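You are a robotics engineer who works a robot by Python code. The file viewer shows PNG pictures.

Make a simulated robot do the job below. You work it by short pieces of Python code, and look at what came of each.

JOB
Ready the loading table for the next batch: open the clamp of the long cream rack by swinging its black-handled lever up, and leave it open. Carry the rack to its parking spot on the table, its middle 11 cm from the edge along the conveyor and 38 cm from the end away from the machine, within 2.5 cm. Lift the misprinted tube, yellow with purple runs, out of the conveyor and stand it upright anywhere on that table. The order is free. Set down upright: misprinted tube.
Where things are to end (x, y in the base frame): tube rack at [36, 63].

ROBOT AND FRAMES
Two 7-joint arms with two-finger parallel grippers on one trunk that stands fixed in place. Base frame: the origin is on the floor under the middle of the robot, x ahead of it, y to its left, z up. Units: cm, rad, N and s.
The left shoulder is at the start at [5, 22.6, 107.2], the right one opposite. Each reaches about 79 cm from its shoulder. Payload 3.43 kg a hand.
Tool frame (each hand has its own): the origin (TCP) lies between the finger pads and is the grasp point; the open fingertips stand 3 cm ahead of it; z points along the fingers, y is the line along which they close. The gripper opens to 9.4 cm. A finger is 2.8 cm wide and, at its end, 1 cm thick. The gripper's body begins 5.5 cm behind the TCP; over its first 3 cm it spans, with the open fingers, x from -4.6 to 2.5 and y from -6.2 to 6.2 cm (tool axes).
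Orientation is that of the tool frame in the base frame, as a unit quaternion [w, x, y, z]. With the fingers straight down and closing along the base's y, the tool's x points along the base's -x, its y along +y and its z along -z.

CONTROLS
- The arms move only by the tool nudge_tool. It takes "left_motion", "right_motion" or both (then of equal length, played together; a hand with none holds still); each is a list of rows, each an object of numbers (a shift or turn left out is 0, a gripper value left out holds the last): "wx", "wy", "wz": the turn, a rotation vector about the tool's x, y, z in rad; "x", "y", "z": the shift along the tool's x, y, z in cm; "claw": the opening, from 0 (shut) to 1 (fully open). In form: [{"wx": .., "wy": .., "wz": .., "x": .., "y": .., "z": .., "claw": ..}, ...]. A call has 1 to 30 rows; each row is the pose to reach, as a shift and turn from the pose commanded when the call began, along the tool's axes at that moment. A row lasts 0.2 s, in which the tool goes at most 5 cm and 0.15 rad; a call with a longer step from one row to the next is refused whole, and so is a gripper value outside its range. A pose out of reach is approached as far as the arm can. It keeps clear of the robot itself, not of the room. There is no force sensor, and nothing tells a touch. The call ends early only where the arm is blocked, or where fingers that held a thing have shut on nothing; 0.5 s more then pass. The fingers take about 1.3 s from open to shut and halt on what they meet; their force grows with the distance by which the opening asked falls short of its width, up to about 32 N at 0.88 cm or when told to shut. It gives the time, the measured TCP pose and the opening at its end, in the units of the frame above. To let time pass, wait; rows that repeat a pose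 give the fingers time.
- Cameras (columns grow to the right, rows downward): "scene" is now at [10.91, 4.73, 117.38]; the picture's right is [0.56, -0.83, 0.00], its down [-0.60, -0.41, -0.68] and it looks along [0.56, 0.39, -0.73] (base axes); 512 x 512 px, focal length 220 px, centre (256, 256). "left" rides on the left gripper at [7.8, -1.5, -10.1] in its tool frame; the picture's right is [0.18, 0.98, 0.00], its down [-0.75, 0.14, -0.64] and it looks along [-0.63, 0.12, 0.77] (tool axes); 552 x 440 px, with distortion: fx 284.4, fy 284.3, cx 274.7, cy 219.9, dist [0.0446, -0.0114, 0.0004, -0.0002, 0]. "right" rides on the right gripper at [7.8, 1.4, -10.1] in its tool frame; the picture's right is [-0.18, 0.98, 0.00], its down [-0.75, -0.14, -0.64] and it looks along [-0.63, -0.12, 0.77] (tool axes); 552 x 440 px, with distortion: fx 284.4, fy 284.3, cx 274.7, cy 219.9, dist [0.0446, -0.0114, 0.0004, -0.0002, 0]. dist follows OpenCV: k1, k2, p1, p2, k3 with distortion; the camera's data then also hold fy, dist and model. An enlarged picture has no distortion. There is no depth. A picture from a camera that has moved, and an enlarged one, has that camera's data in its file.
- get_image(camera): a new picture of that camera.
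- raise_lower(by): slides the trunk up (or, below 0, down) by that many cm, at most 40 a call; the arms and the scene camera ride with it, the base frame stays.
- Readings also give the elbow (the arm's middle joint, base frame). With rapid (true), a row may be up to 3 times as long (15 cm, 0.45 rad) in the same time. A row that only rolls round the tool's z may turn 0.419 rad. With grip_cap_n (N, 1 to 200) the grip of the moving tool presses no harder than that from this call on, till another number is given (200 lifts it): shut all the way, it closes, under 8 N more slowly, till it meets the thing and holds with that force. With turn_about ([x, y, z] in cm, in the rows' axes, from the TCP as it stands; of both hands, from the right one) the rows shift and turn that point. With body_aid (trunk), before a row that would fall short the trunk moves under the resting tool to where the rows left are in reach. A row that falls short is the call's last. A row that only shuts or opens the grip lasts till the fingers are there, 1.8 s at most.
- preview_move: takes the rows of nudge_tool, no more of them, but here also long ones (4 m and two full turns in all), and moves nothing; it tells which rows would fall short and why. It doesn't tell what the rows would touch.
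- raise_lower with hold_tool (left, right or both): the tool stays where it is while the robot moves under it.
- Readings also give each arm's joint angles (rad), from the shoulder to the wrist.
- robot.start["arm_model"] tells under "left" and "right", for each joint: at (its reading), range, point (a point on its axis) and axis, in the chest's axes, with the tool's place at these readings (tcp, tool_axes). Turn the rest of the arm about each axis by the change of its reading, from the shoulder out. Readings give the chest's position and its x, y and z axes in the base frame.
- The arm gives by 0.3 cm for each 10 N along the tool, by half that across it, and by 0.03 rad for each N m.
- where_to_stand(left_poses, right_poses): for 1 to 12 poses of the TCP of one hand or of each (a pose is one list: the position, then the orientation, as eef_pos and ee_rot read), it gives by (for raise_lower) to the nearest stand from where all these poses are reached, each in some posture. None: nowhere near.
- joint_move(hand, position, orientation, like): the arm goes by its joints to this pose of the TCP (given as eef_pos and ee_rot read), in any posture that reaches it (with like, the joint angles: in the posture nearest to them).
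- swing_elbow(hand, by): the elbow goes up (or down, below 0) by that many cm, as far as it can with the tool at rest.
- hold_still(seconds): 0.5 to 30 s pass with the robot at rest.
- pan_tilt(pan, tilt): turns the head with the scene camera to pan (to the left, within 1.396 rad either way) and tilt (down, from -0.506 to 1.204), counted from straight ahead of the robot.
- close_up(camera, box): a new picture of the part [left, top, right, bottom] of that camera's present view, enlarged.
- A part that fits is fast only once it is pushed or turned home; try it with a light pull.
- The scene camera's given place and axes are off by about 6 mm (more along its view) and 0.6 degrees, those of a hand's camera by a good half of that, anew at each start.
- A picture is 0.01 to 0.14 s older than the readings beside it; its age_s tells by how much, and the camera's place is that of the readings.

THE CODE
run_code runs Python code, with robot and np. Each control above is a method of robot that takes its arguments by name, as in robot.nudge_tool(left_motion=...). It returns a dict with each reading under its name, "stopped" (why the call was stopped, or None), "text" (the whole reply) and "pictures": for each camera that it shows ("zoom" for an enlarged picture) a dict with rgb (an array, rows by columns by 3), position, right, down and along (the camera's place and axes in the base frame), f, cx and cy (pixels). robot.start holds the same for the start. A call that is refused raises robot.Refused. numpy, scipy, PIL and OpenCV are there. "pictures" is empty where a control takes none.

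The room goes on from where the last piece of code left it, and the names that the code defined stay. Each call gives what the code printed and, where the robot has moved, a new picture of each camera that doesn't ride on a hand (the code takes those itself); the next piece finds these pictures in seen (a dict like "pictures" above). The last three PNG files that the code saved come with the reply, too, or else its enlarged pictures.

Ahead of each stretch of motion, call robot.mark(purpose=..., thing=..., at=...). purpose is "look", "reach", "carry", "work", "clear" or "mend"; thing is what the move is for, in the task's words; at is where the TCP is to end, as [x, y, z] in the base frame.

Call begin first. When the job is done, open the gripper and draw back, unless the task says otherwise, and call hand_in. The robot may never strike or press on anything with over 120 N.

Request:
begin()

```text
The code runs in /workdir/runs/start0.
clock: 0.0
left_eef_pos: [27.0, 38.98, 102.12]
left_ee_rot: [0.001, -0.001, 1.0, -0.001]
left_grip_width: 9.4
left_joint angles: [0.579, 1.993, -0.264, 2.199, 2.065, -1.634, 0.469]
left_elbow: [-0.05, 50.91, 117.94]
right_eef_pos: [34.4, 4.16, 110.2]
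right_ee_rot: [0.0, 0.0, 1.0, 0.0]
right_grip_width: 9.41
right_joint angles: [2.22, 0.136, -1.576, 1.555, -0.927, 1.656, -1.695]
right_elbow: [29.34, -24.66, 125.23]
trunk travel left (down, up): [-9.9, 16.8]
chest position: [0.02, 0.02, 107.14]
chest axes: [[1.0, 0.0, 0.0], [0.0, 1.0, 0.0], [0.0, 0.0, 1.0]]
head pan, tilt: [0.6, 0.819]
at 0 s; pictures: scene
```

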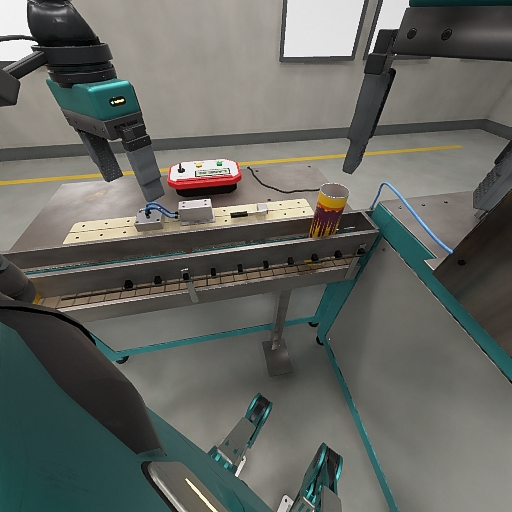

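```python
from PIL import Image
import json
print(robot.start.keys())
print(robot.start['text'])
print(robot.start['arm_model'])
def save(p,name):
    Image.fromarray(np.asarray(p['rgb']).astype(np.uint8)).save(name)
def info(p):
    return {k:v for k,v in p.items() if k!='rgb'}
s0=robot.get_image(camera='scene')['pictures']['scene']
l0=robot.get_image(camera='left')['pictures']['left']
r0=robot.get_image(camera='right')['pictures']['right']
for p in (s0,l0,r0): print(info(p))
z=robot.close_up(camera='scene',box=[0,90,400,350])['pictures']['zoom']
print(info(z), z['rgb'].shape)
save(l0,'l0.png');save(r0,'r0.png');save(z,'z0.png')
```

```text
dict_keys(['stopped', 'text', 'clock', 'left_eef_pos', 'left_ee_rot', 'left_grip_width', 'left_joint angles', 'left_elbow', 'right_eef_pos', 'right_ee_rot', 'right_grip_width', 'right_joint angles', 'right_elbow', 'trunk travel left (down, up)', 'chest position', 'chest axes', 'head pan, tilt', 'pictures', 'arm_model'])
clock: 0.0
left_eef_pos: [27.0, 38.98, 102.12]
left_ee_rot: [0.001, -0.001, 1.0, -0.001]
left_grip_width: 9.4
left_joint angles: [0.579, 1.993, -0.264, 2.199, 2.065, -1.634, 0.469]
left_elbow: [-0.05, 50.91, 117.94]
right_eef_pos: [34.4, 4.16, 110.2]
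right_ee_rot: [0.0, 0.0, 1.0, 0.0]
right_grip_width: 9.41
right_joint angles: [2.22, 0.136, -1.576, 1.555, -0.927, 1.656, -1.695]
right_elbow: [29.34, -24.66, 125.23]
trunk travel left (down, up): [-9.9, 16.8]
chest position: [0.02, 0.02, 107.14]
chest axes: [[1.0, 0.0, 0.0], [0.0, 1.0, 0.0], [0.0, 0.0, 1.0]]
head pan, tilt: [0.6, 0.819]
{'left': {'at': [0.5798, 1.99299, -0.26337, 2.19964, 2.06403, -1.63415, 0.47037], 'range': [[-1.15192, 2.96706], [-0.40143, 2.56563], [-2.56563, 2.56563], [0.03491, 2.51327], [-2.86234, 2.86234], [-2.00713, 2.00713], [-3.00197, 3.00197]], 'point': [[5.0, 16.12, 0.0], [5.0, 22.56, 0.0], [2.95, 30.88, 3.12], [0.05, 50.49, 11.08], [9.17, 47.85, 12.64], [26.97, 38.85, 13.95], [26.98, 38.84, 8.45]], 'axis': [[0.0, -1.0, 0.0], [0.8365, 0.0, 0.5479], [0.2245, -0.9122, -0.3428], [0.2648, 0.3957, -0.8794], [-0.8905, 0.4502, -0.0656], [-0.4513, -0.8924, 0.001], [-0.0016, 0.0019, 1.0]], 'slides': [False, False, False, False, False, False, False], 'tcp': [27.0, 38.81, -5.05], 'tool_axes': [[-1.0, -0.0021, -0.0016], [-0.0021, 1.0, -0.0019], [0.0016, -0.0019, -1.0]]}, 'right': {'at': [2.21988, 0.13544, -1.57673, 1.55422, -0.92764, 1.65702, -1.69541], 'range': [[-1.15192, 2.96706], [-0.40143, 2.56563], [-2.56563, 2.56563], [0.03491, 2.51327], [-2.86234, 2.86234], [-2.00713, 2.00713], [-3.00197, 3.00197]], 'point': [[5.0, -16.12, 0.0], [5.0, -22.56, 0.0], [12.19, -23.79, 5.46], [29.2, -24.68, 18.35], [31.95, -15.69, 20.36], [34.43, 4.08, 22.1], [34.43, 4.08, 16.6]], 'axis': [[0.0, -1.0, 0.0], [0.6044, 0.0, -0.7966], [0.7893, -0.135, 0.5989], [-0.6038, 0.0058, 0.7971], [0.1241, 0.9885, 0.0868], [-0.9922, 0.1246, -0.0001], [0.0001, 0.0007, -1.0]], 'slides': [False, False, False, False, False, False, False], 'tcp': [34.43, 4.09, 3.1], 'tool_axes': [[-1.0,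 0.0004, -0.0001], [0.0004, 1.0, 0.0007], [0.0001, 0.0007, -1.0]]}}
{'position': array([ 10.91,   4.73, 117.38]), 'right': array([ 0.5646, -0.8254,  0.    ]), 'down': array([-0.6024, -0.4121, -0.6836]), 'along': array([ 0.5643,  0.386 , -0.7298]), 'f': 220.0, 'cx': 256.0, 'cy': 256.0, 'age_s': 0.045}
{'position': array([ 19.19,  37.23, 112.15]), 'right': array([-0.1848,  0.9828, -0.0011]), 'down': array([0.7528, 0.1423, 0.6427]), 'along': array([ 0.6318,  0.1178, -0.7661]), 'f': 284.4, 'cx': 274.7, 'cy': 219.9, 'fy': 284.3, 'dist': array([ 0.0446, -0.0114,  0.0004, -0.0002,  0.    ]), 'model': 'radial', 'age_s': 0.03}
{'position': array([ 26.7 ,   5.49, 120.48]), 'right': array([1.844e-01, 9.828e-01, 3.000e-04]), 'down': array([ 0.7537, -0.1417,  0.6417]), 'along': array([ 0.6307, -0.1181, -0.767 ]), 'f': 284.4, 'cx': 274.7, 'cy': 219.9, 'fy': 284.3, 'dist': array([ 0.0446, -0.0114,  0.0004, -0.0002,  0.    ]), 'model': 'radial', 'age_s': 0.042}
{'position': array([ 10.91,   4.73, 117.38]), 'right': array([ 0.5646, -0.8254,  0.    ]), 'down': array([-0.6024, -0.4121, -0.6836]), 'along': array([ 0.5643,  0.386 , -0.7298]), 'f': 281.7, 'cx': 327.7, 'cy': 302.1, 'age_s': 0.045} (512, 512, 3)
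at 0 s; pictures: l0.png, r0.png, z0.png
```

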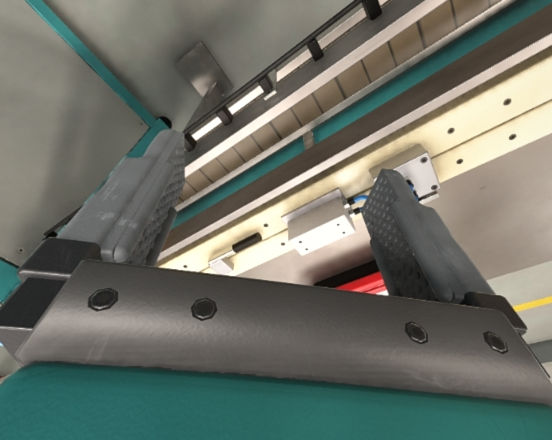

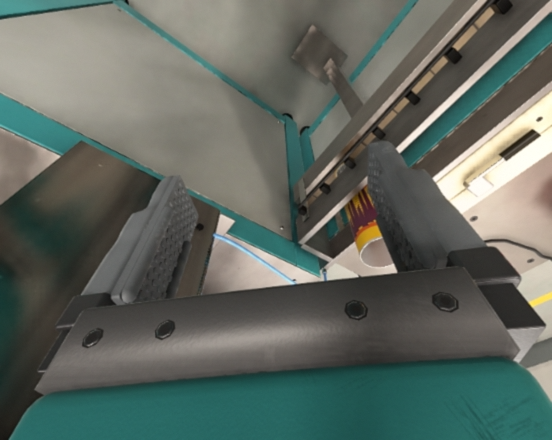

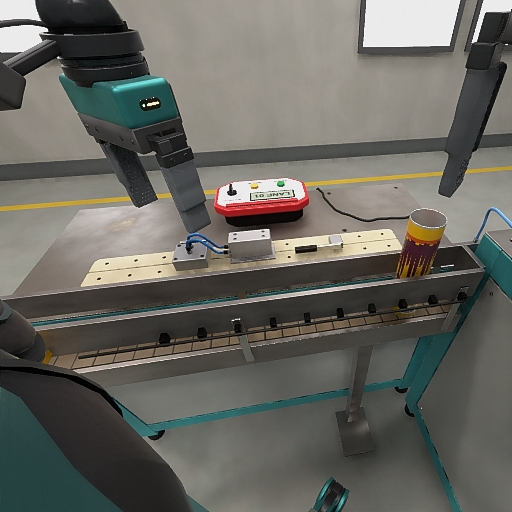

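```python
def zoom(cam,box,name=None,up=None):
    z=robot.close_up(camera=cam,box=box)['pictures']['zoom']
    if name:
        im=Image.fromarray(np.asarray(z['rgb']).astype(np.uint8))
        if up: im=im.resize((im.width*up,im.height*up),Image.LANCZOS)
        im.save(name)
    return z
z1=zoom('scene',[205,165,295,255],'z1.png',2)
z2=zoom('scene',[125,160,225,260],'z2.png',2)
z3=zoom('scene',[285,165,395,275],'z3.png',2)
for z in (z1,z2,z3): print(info(z),z['rgb'].shape)
```

```text
{'position': array([ 10.91,   4.73, 117.38]), 'right': array([ 0.5646, -0.8254,  0.    ]), 'down': array([-0.6024, -0.4121, -0.6836]), 'along': array([ 0.5643,  0.386 , -0.7298]), 'f': 1251.8, 'cx': 290.1, 'cy': 517.7, 'age_s': 0.045} (512, 512, 3)
{'position': array([ 10.91,   4.73, 117.38]), 'right': array([ 0.5646, -0.8254,  0.    ]), 'down': array([-0.6024, -0.4121, -0.6836]), 'along': array([ 0.5643,  0.386 , -0.7298]), 'f': 1126.6, 'cx': 670.7, 'cy': 491.5, 'age_s': 0.045} (512, 512, 3)
{'position': array([ 10.91,   4.73, 117.38]), 'right': array([ 0.5646, -0.8254,  0.    ]), 'down': array([-0.6024, -0.4121, -0.6836]), 'along': array([ 0.5643,  0.386 , -0.7298]), 'f': 1024.2, 'cx': -135.0, 'cy': 423.6, 'age_s': 0.045} (512, 512, 3)
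at 0 s; pictures: z1.png, z2.png, z3.png
```

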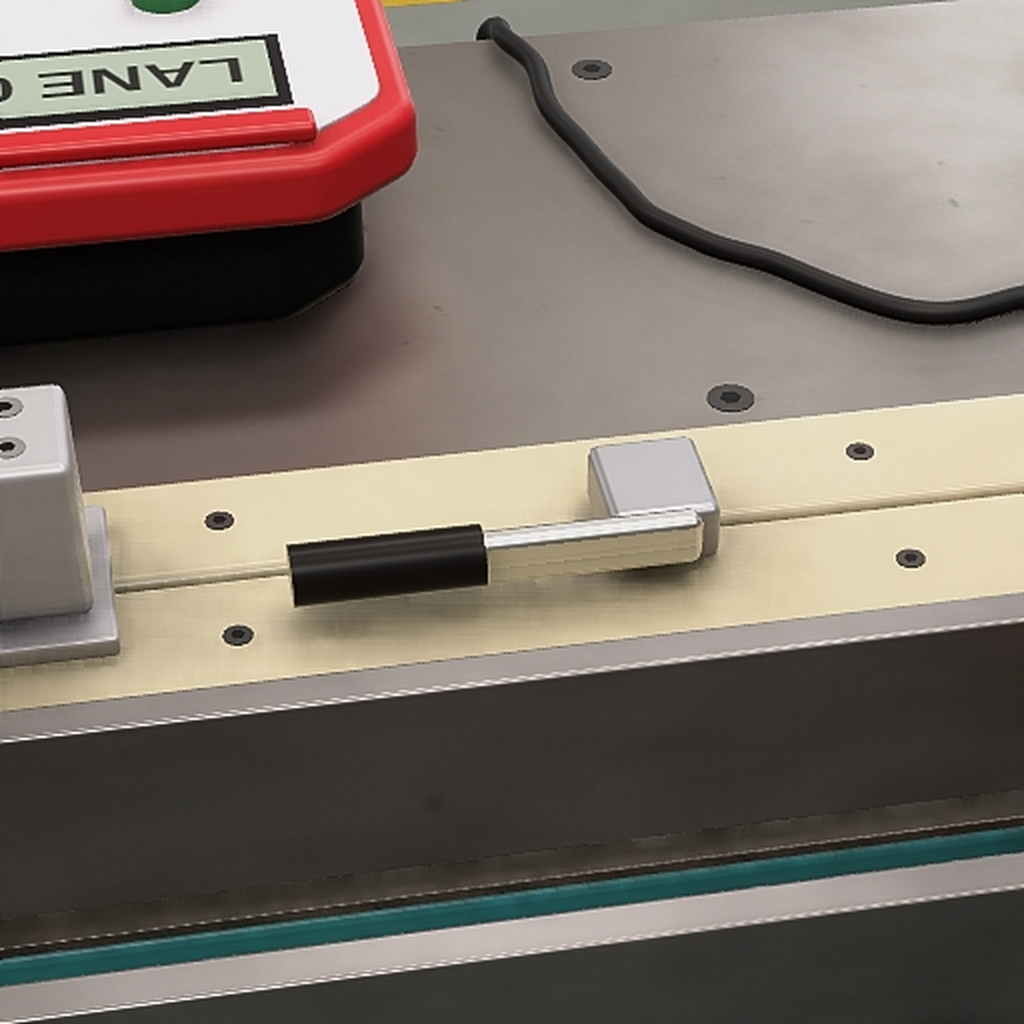

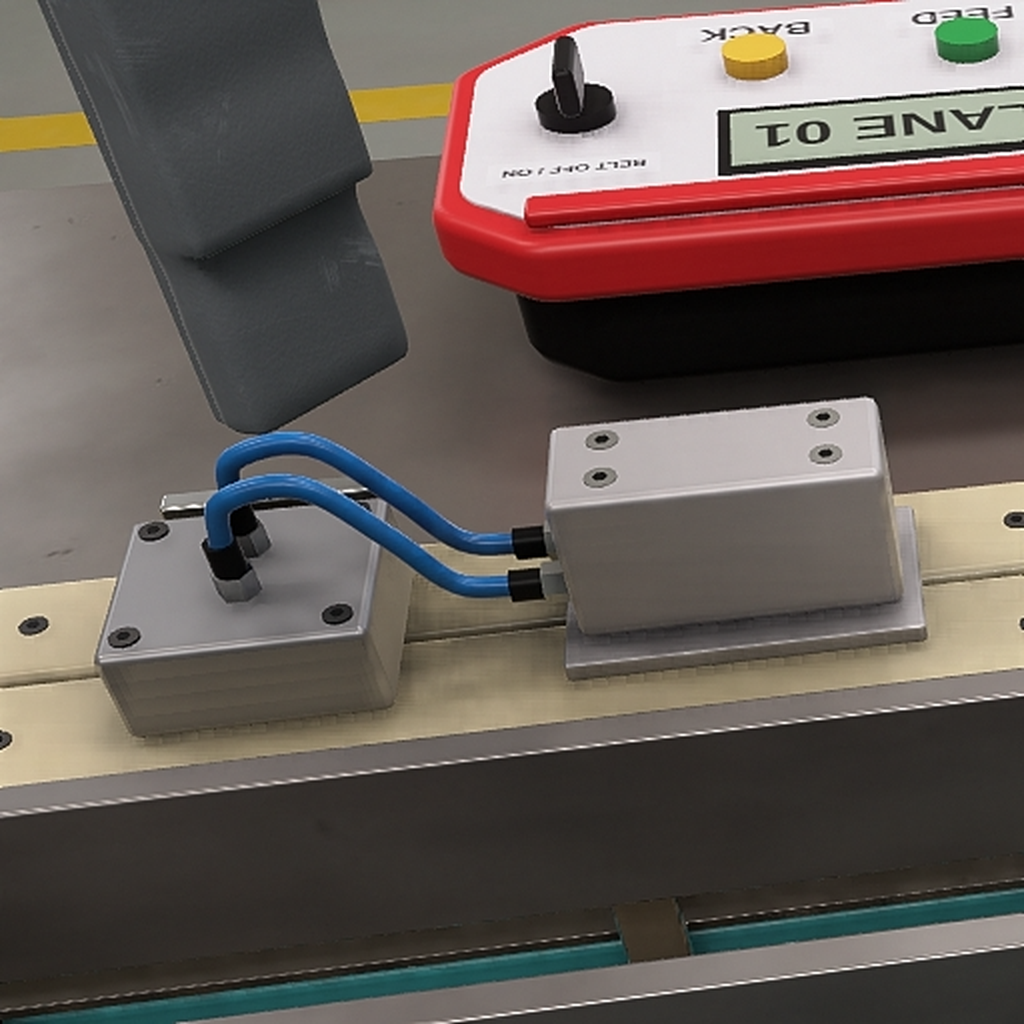

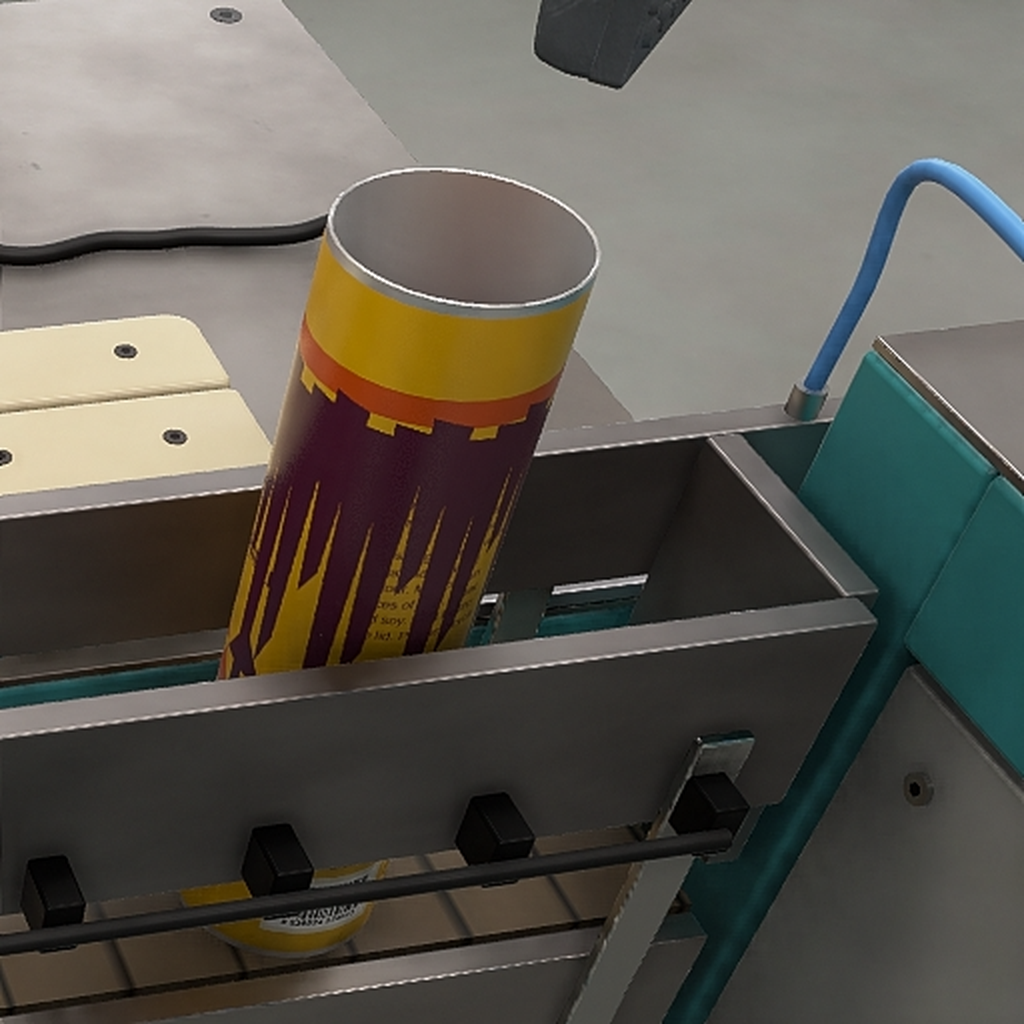

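```python
zl1=zoom('left',[170,160,370,320],'zl1.png',2)
zl2=zoom('left',[340,60,552,230],'zl2.png',2)
zr1=zoom('right',[420,90,552,250],'zr1.png',2)
for z in (zl1,zl2,zr1): print(info(z),z['rgb'].shape)
```

```text
{'position': array([ 19.19,  37.23, 112.15]), 'right': array([-0.1848,  0.9828, -0.0011]), 'down': array([0.7528, 0.1423, 0.6427]), 'along': array([ 0.6318,  0.1178, -0.7661]), 'f': 789.3, 'cx': 288.7, 'cy': 166.2, 'age_s': 0.03} (443, 552, 3)
{'position': array([ 19.19,  37.23, 112.15]), 'right': array([-0.1848,  0.9828, -0.0011]), 'down': array([0.7528, 0.1423, 0.6427]), 'along': array([ 0.6318,  0.1178, -0.7661]), 'f': 750.4, 'cx': -163.1, 'cy': 416.1, 'age_s': 0.03} (443, 552, 3)
{'position': array([ 26.7 ,   5.49, 120.48]), 'right': array([1.844e-01, 9.828e-01, 3.000e-04]), 'down': array([ 0.7537, -0.1417,  0.6417]), 'along': array([ 0.6307, -0.1181, -0.767 ]), 'f': 799.6, 'cx': -209.8, 'cy': 359.1, 'age_s': 0.042} (443, 552, 3)
at 0 s; pictures: zl1.png, zl2.png, zr1.png
```

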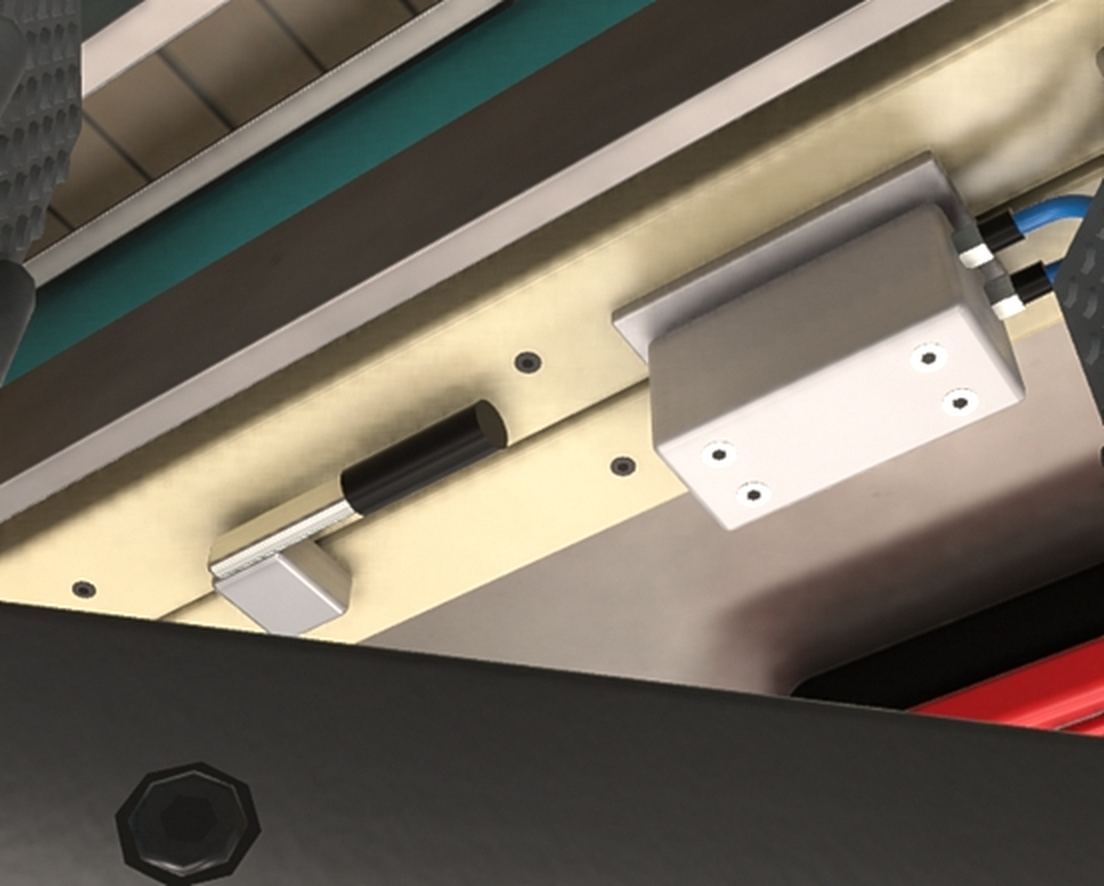

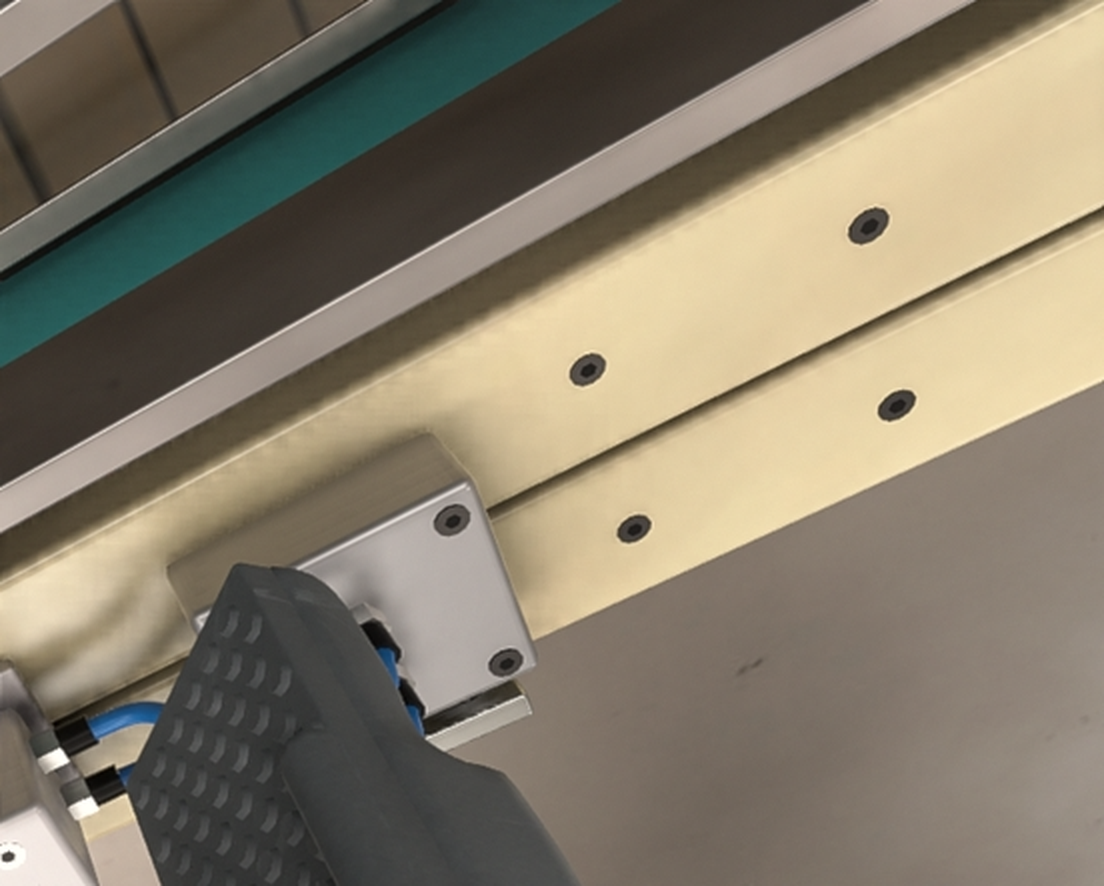

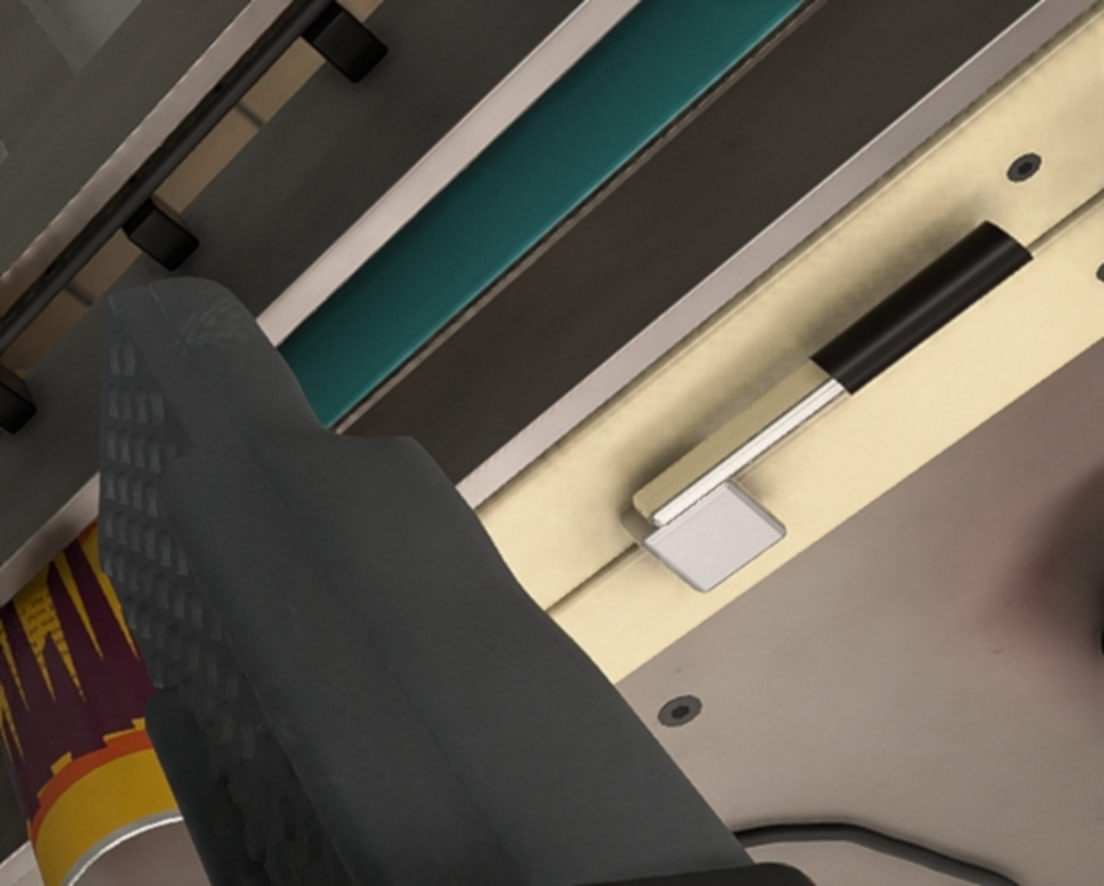

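```python
import cv2
np.set_printoptions(precision=2,suppress=True,linewidth=150)
def ray(p,u,v,s=1):
    u=u/s; v=v/s
    if 'dist' in p:
        K=np.array([[p['f'],0,p['cx']],[0,p['fy'],p['cy']],[0,0,1]])
        x,y=cv2.undistortPoints(np.array([[[u,v]]],float),K,np.array(p['dist']))[0,0]
    else:
        x=(u-p['cx'])/p['f']; y=(v-p['cy'])/p['f']
    d=np.array(p['along'])+x*np.array(p['right'])+y*np.array(p['down'])
    return np.array(p['position'],float),d/np.linalg.norm(d)
def tri(*rs):
    A=np.zeros((3,3));b=np.zeros(3)
    for o,d in rs:
        M=np.eye(3)-np.outer(d,d);A+=M;b+=M@o
    x=np.linalg.solve(A,b)
    return x,np.array([np.linalg.norm(np.cross(x-o,d)) for o,d in rs])
def atz(r,z):
    o,d=r; return o+d*(z-o[2])/d[2]
def proj(p,X,s=1):
    v=np.array(X,float)-p['position']
    c=np.array([v@p['right'],v@p['down'],v@p['along']])
    if 'dist' in p:
        K=np.array([[p['f'],0,p['cx']],[0,p['fy'],p['cy']],[0,0,1]])
        return cv2.projectPoints(c.reshape(1,3),np.zeros(3),np.zeros(3),K,np.array(p['dist']))[0][0,0]*s
    return np.array([p['cx']+p['f']*c[0]/c[2],p['cy']+p['f']*c[1]/c[2]])*s
R2=lambda p,u,v: ray(p,u,v,2)
pts={
'screwA near':[R2(z1,237,635),R2(zl1,527,362),R2(zr1,1023,167)],
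'screwA far':[R2(z1,219,520),R2(zl1,623,466)],
'screwB near':[R2(z1,910,558),R2(zl1,84,590)],
'table screw':[R2(z1,730,398),R2(zr1,680,711)],
'blk s1':[R2(z2,599,477),R2(zl1,929,358)],
'blk s2':[R2(z2,601,440),R2(zl1,960,402)],
'blk s3':[R2(z2,825,454),R2(zl1,718,455)],
'blk s4':[R2(z2,822,417),R2(zl1,753,495)],
'valve s1':[R2(z2,123,637),R2(zl2,451,520)],
'valve s2':[R2(z2,153,530),R2(zl2,505,663)],
'screwC far':[R2(z2,33,625),R2(zl2,633,528)],
'handle tip':[R2(z1,292,575),R2(zl1,491,424),R2(zr1,1008,240)],
'handle root':[R2(z1,484,554),R2(zl1,352,491),R2(zr1,831,375)],
'hinge far-left top':[R2(z1,591,446),R2(zl1,347,611),R2(zr1,786,533)],
'hinge far-right top':[R2(z1,692,437),R2(zr1,704,591)],
'hinge near-right top':[R2(z1,718,506),R2(zr1,644,543),R2(zl1,214,585)],
'lever end top':[R2(z1,700,517),R2(zr1,656,520),R2(zl1,215,572)],
}
P={}
for k,v in pts.items():
    P[k],e=tri(*v); print(k,P[k],e)
```

```text
screwA near [49.92 41.68 76.62] [0.65 0.25 0.57]
screwA far [52.48 44.92 77.42] [0.28 0.28]
screwB near [61.51 28.55 77.43] [0.23 0.23]
table screw [79.77 44.99 66.38] [0.21 0.21]
blk s1 [42.52 50.52 82.39] [0.32 0.32]
blk s2 [43.73 51.74 82.45] [0.32 0.32]
blk s3 [46.68 46.15 82.48] [0.31 0.31]
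blk s4 [47.89 47.4  82.55] [0.3 0.3]
valve s1 [32.45 58.68 79.8 ] [0.36 0.36]
valve s2 [35.8  61.92 80.01] [0.38 0.38]
screwC far [32.94 65.34 76.97] [0.39 0.39]
handle tip [51.3  40.85 78.05] [0.6  0.24 0.54]
handle root [54.6  37.06 78.35] [0.6  0.23 0.55]
hinge far-left top [60.18 37.42 78.4 ] [0.61 0.22 0.54]
hinge far-right top [65.54 37.97 75.15] [0.11 0.11]
hinge near-right top [59.72 33.08 78.42] [0.56 0.54 0.22]
lever end top [58.79 33.1  78.62] [0.54 0.5  0.2 ]
at 0 s; pictures: none, as the robot has not moved
```

```python
z4=zoom('scene',[0,160,160,320],'z4.png',2)
z5=zoom('scene',[225,145,345,265],'z5.png',2)
zr2=zoom('right',[290,150,552,360],'zr2.png',2)
```

```text
at 0 s; pictures: z4.png, z5.png, zr2.png
```

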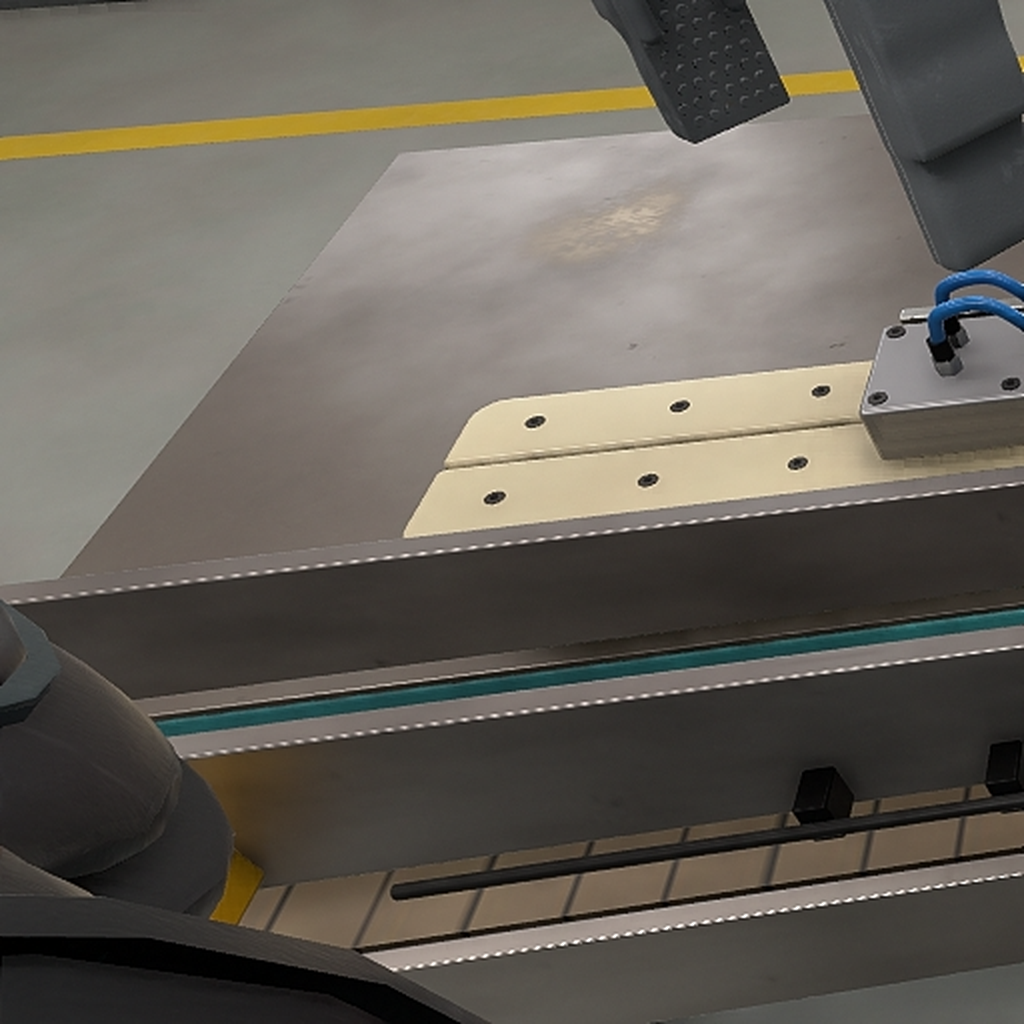

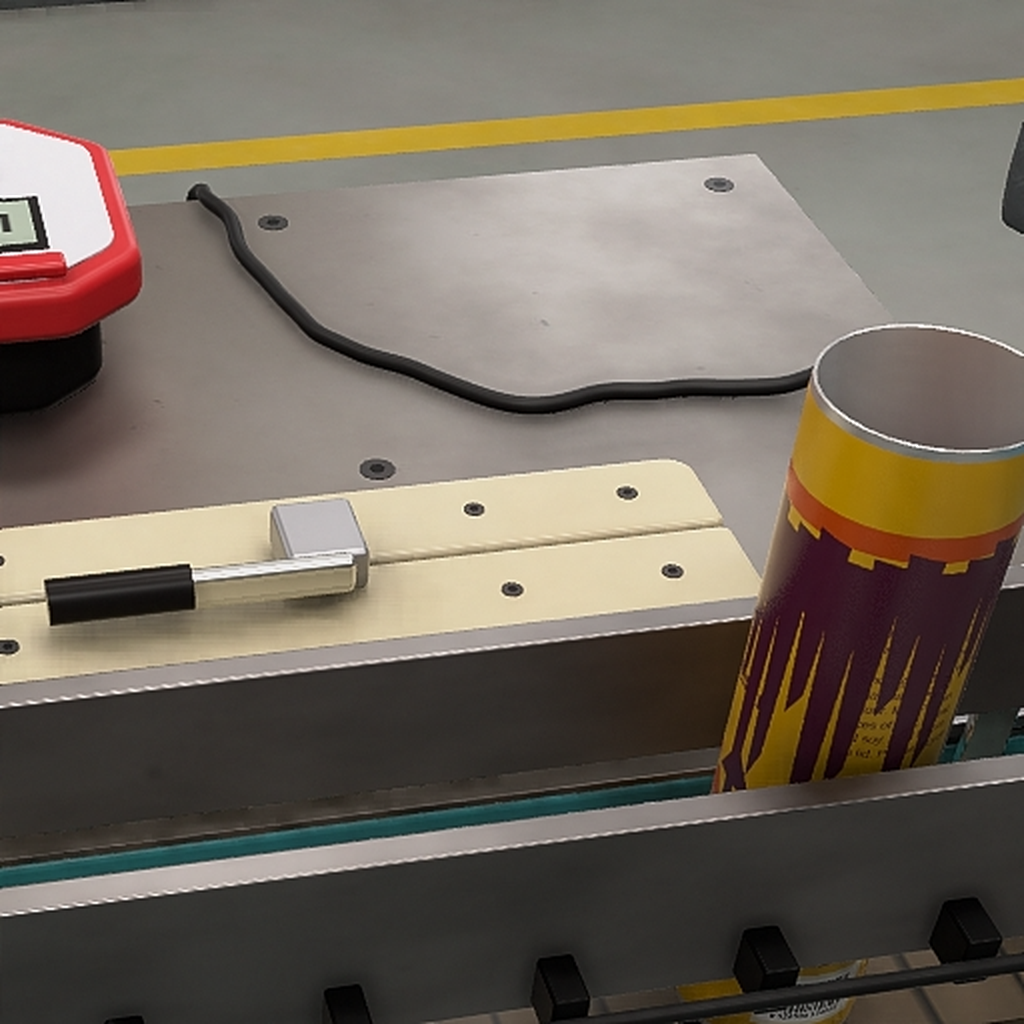

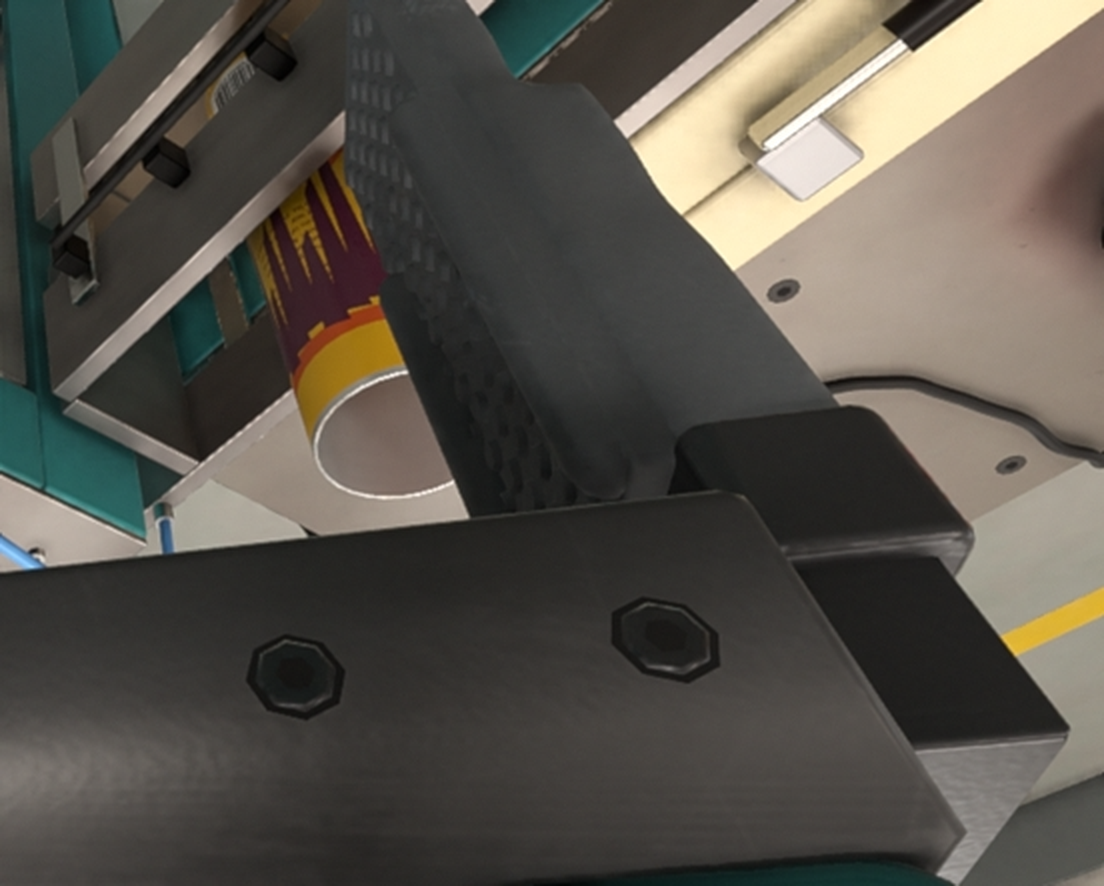

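```python
f1=zoom('scene',[235,300,335,400],'f1.png',2)
f2=zoom('left',[150,20,300,140],'f2.png',2)
f3=zoom('right',[265,10,440,150],'f3.png',2)
```

```text
at 0 s; pictures: f1.png, f2.png, f3.png
```

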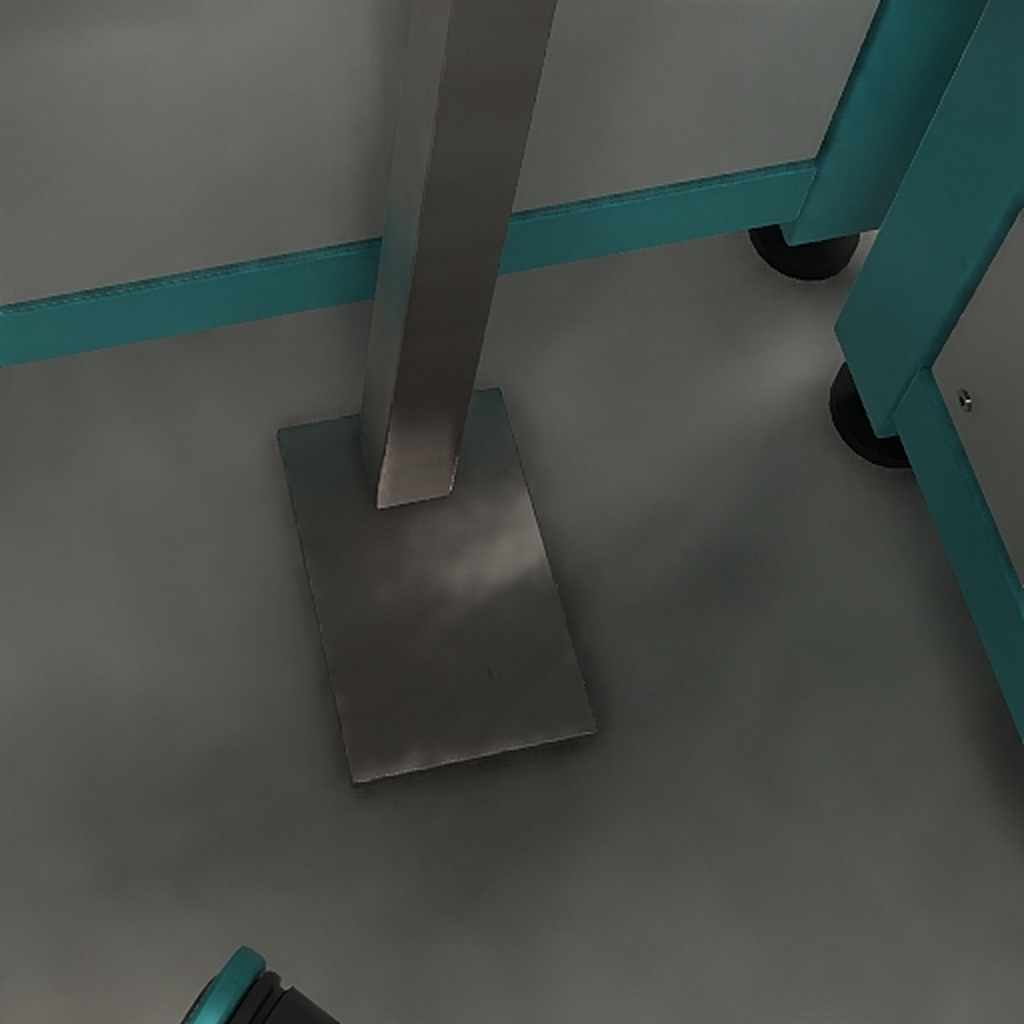

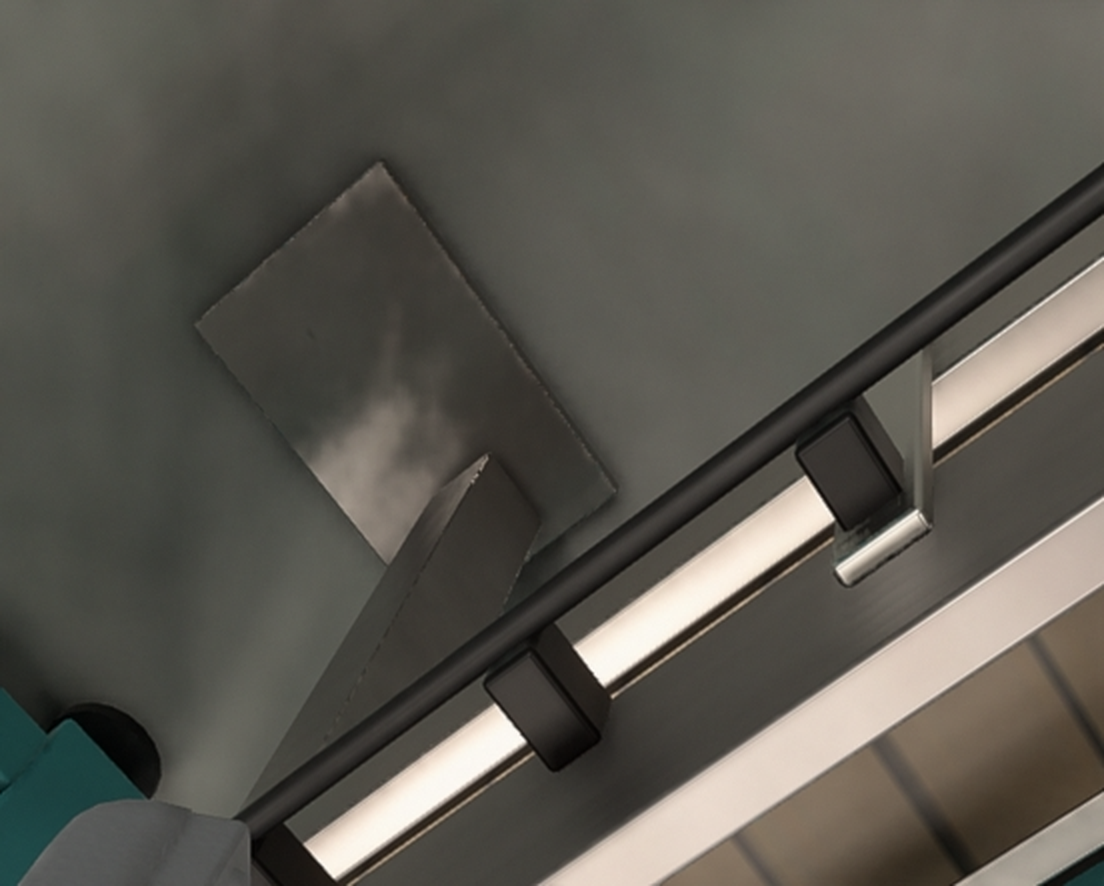

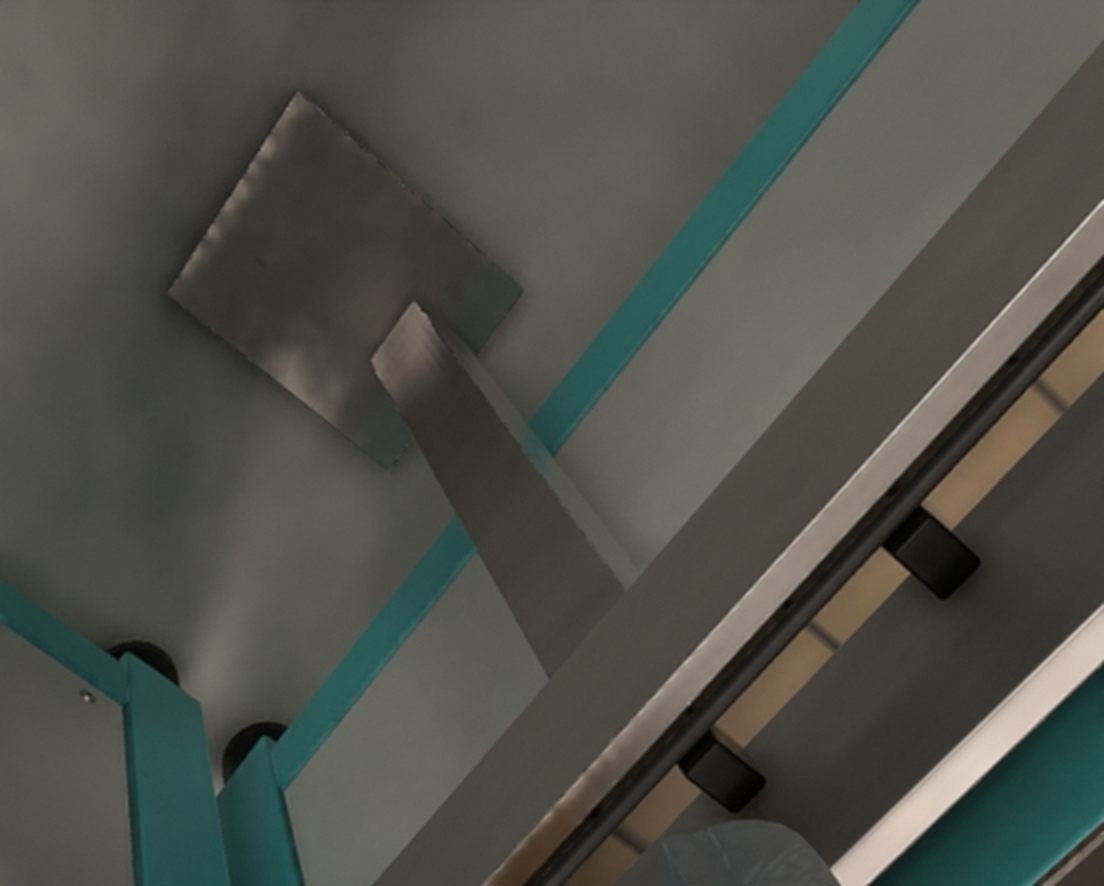

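```python
from scipy.optimize import least_squares
from scipy.spatial.transform import Rotation as Rot
for p in (s0,z1,z2,z3,z4,z5,f1): p['cam']='scene'
for p in (l0,zl1,zl2,f2): p['cam']='left'
for p in (r0,zr1,zr2,f3): p['cam']='right'
_zoom=zoom
def zoom(cam,box,name=None,up=2):
    z=_zoom(cam,box,name,up); z['cam']=cam; return z
CAL={c:np.zeros(6) for c in('scene','left','right')}
def corr(p,cal=None):
    c=(cal or CAL)[p['cam']]
    M=np.array([p['right'],p['down'],p['along']]).T
    q=dict(p); q['position']=p['position']+M@c[:3]
    M2=M@Rot.from_rotvec(c[3:]).as_matrix()
    q['right'],q['down'],q['along']=M2.T
    return q
OBS={
'screwA near':('rack',[(z1,237,635),(zl1,527,362),(zr1,1023,167)]),
'screwA far':('rack',[(z1,219,520),(zl1,623,466)]),
'screwB near':('rack',[(z1,910,558),(zl1,84,590)]),
'screwC far':('rack',[(z2,33,625),(zl2,633,528)]),
'screwC near':('rack',[(z4,797,463),(zl2,588,369)]),
'screwD far':('rack',[(z4,680,406),(zl2,896,405)]),
'screwD near':('rack',[(z4,647,480),(zl2,868,226)]),
'table screw':('table',[(z1,730,398),(zr1,680,711)]),
'table screw2':('table',[(z1,591,69),(zr2,1011,465)]),
'table mark':('table',[(z4,836,345),(zl2,750,666)]),
'table mark2':('table',[(z1,438,311),(zr1,997,650)]),
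'blk s1':('blk',[(z2,599,477),(zl1,929,358)]),
'blk s2':('blk',[(z2,601,440),(zl1,960,402)]),
'blk s3':('blk',[(z2,825,454),(zl1,718,455)]),
'blk s4':('blk',[(z2,822,417),(zl1,753,495)]),
'valve s1':('valve',[(z2,123,637),(zl2,451,520)]),
'valve s2':('valve',[(z2,153,530),(zl2,505,663)]),
'handle tip':('handle',[(z1,292,575),(zl1,491,424),(zr1,1008,240)]),
'handle root':('handle',[(z1,484,554),(zl1,352,491),(zr1,831,375)]),
'hinge far-left top':('hinge',[(z1,591,446),(zl1,347,611),(zr1,786,533)]),
'hinge far-right top':('hinge',[(z1,692,437),(zr1,704,591)]),
'hinge near-right top':('hinge',[(z1,718,506),(zr1,644,543),(zl1,214,585)]),
'lever end top':(None,[(z1,700,517),(zr1,656,520),(zl1,215,572)]),
'foot1':('foot',[(f1,354,782),(f2,380,163),(f3,298,92)]),
'foot2':('foot',[(f1,595,731),(f2,195,324),(f3,168,292)]),
'foot3':('foot',[(f1,278,431),(f2,616,491),(f3,521,292)]),
'foot4':('foot',[(f1,499,389),(f3,388,467)]),
'foot5':('foot',[(f1,378,508),(f2,488,454),(f3,414,303)]),
'foot6':('foot',[(f1,490,675),(f2,310,333),(f3,261,261)]),
'conv corner':('conv',[(z3,876,622),(zr2,53,391)]),
'conv in':('conv',[(z3,708,438),(zr2,197,464)]),
}
def BA(OBS,zprior={'foot':(0.6,0.4)}):
    names=list(OBS); groups=sorted({g for g,_ in OBS.values() if g})
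    X0=[tri(*[ray(corr(p),u,v,2) for p,u,v in OBS[n][1]])[0] for n in names]
    G0=[np.mean([X0[i][2] for i,n in enumerate(names) if OBS[n][0]==g]) for g in groups]
    cams=['scene','left','right']
    def un(x):
        cal={c:x[6*i:6*i+6] for i,c in enumerate(cams)}
        X=x[18:18+3*len(names)].reshape(-1,3); G=dict(zip(groups,x[18+3*len(names):]))
        return cal,X,G
    def res(x):
        cal,X,G=un(x); r=[]; cache={}
        for i,n in enumerate(names):
            g,ob=OBS[n]
            for p,u,v in ob:
                if id(p) not in cache: cache[id(p)]=corr(p,cal)
                r+=list((proj(cache[id(p)],X[i],2)-[u,v])/1.5)
            if g: r.append((X[i][2]-G[g])/0.03)
        for c in cams:
            k=1 if c=='scene' else 0.55
            r+=list(cal[c][:3]/(np.array([.4,.4,.6])*k))+list(cal[c][3:]/(0.007*k))
        for g,(m,s) in zprior.items():
            if g in G: r.append((G[g]-m)/s)
        return np.array(r)
    x0=np.concatenate([np.concatenate([CAL[c] for c in cams]),np.ravel(X0),G0])
    s=least_squares(res,x0,loss='soft_l1',f_scale=2,x_scale='jac')
    cal,X,G=un(s.x)
    for i,n in enumerate(names):
        print(n,X[i],[np.round(proj(corr(p,cal),X[i],2)-[u,v],1).tolist() for p,u,v in OBS[n][1]])
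    print(G); 
    for c in cams: print(c,cal[c][:3],np.degrees(cal[c][3:]))
    return cal,dict(zip(names,X)),G
cal,P,G=BA(OBS)
CAL.update(cal)
```

```text
screwA near [49.72 41.49 77.07] [[1.4, 0.1], [-0.1, 0.3], [1.0, -0.7]]
screwA far [53.37 45.15 77.08] [[0.1, 0.0], [0.1, -0.0]]
screwB near [62.47 28.62 77.08] [[0.5, -0.3], [0.6, -0.8]]
screwC far [33.48 65.25 77.08] [[-0.0, 0.5], [0.1, 0.4]]
screwC near [29.81 61.65 77.08] [[-0.6, 0.1], [-0.2, 0.2]]
screwD far [29.22 69.57 77.08] [[-0.4, 0.1], [-0.2, 0.1]]
screwD near [25.56 65.95 77.08] [[0.3, 0.0], [0.1, -0.1]]
table screw [73.91 41.02 71.56] [[0.2, -0.2], [0.1, -0.3]]
table screw2 [90.74 57.74 71.56] [[0.1, 0.4], [0.3, 0.4]]
table mark [39.46 76.29 71.56] [[0.9, -0.0], [0.4, -0.3]]
table mark2 [72.91 52.24 71.55] [[-0.4, -1.1], [-0.8, -0.6]]
blk s1 [43.21 50.71 82.21] [[-0.1, -0.7], [-0.2, -0.4]]
blk s2 [44.49 51.98 82.21] [[-0.1, -0.5], [-0.2, -0.3]]
blk s3 [47.47 46.37 82.22] [[0.7, -0.7], [0.4, -1.0]]
blk s4 [48.76 47.67 82.22] [[0.8, -0.3], [0.6, -0.7]]
valve s1 [32.94 58.59 79.94] [[-0.2, -0.0], [-0.1, 0.1]]
valve s2 [36.41 62.02 79.94] [[-0.0, 0.2], [0.0, 0.1]]
handle tip [51.07 40.65 78.52] [[-0.4, -0.3], [-1.6, 1.0], [0.6, -0.6]]
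handle root [54.53 37.04 78.55] [[-0.2, 0.0], [1.9, 0.1], [-1.9, -0.3]]
hinge far-left top [60.06 37.36 78.64] [[0.6, 1.1], [-0.2, 0.6], [1.1, 0.1]]
hinge far-right top [61.96 35.36 78.64] [[-1.3, 0.6], [-0.8, 1.1]]
hinge near-right top [59.63 33.06 78.64] [[-0.6, 0.5], [-0.1, -0.1], [-0.4, 1.2]]
lever end top [58.69 33.08 78.83] [[-1.8, 0.1], [-0.8, 1.2], [-0.5, -0.1]]
foot1 [40.23 16.26  0.58] [[-0.1, -0.0], [-0.4, -0.3], [0.6, 0.3]]
foot2 [48.52  7.84  0.59] [[0.4, 0.2], [-0.0, -0.1], [0.7, 0.1]]
foot3 [52.23 28.13  0.58] [[1.4, -0.6], [-0.7, -0.1], [1.6, -1.2]]
foot4 [60.48 19.72  0.59] [[-0.8, 0.5], [-0.3, 1.0]]
foot5 [51.69 21.84  0.59] [[-0.1, -0.1], [0.3, 0.0], [-0.6, -0.0]]
foot6 [47.9  13.24  0.59] [[-0.1, 0.1], [0.8, 0.4], [-1.3, -0.1]]
conv corner [66.26  2.82 79.62] [[-0.3, 0.1], [-0.4, 0.4]]
conv in [72.53  9.26 79.62] [[0.6, -0.0], [0.8, -0.5]]
{'blk': np.float64(82.21506200751381), 'conv': np.float64(79.61658298314966), 'foot': np.float64(0.5850629540836491), 'handle': np.float64(78.5345993742155), 'hinge': np.float64(78.63863935688964), 'rack': np.float64(77.07853183890995), 'table': np.float64(71.55632541286151), 'valve': np.float64(79.94052343509061)}
scene [-0.18 -0.48  0.32] [0.04 0.52 0.27]
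left [0.01 0.09 0.27] [-0.09  0.07 -0.13]
right [-0.2  -0.15 -0.22] [ 0.35  0.16 -0.02]
at 0 s; pictures: none, as the robot has not moved
```

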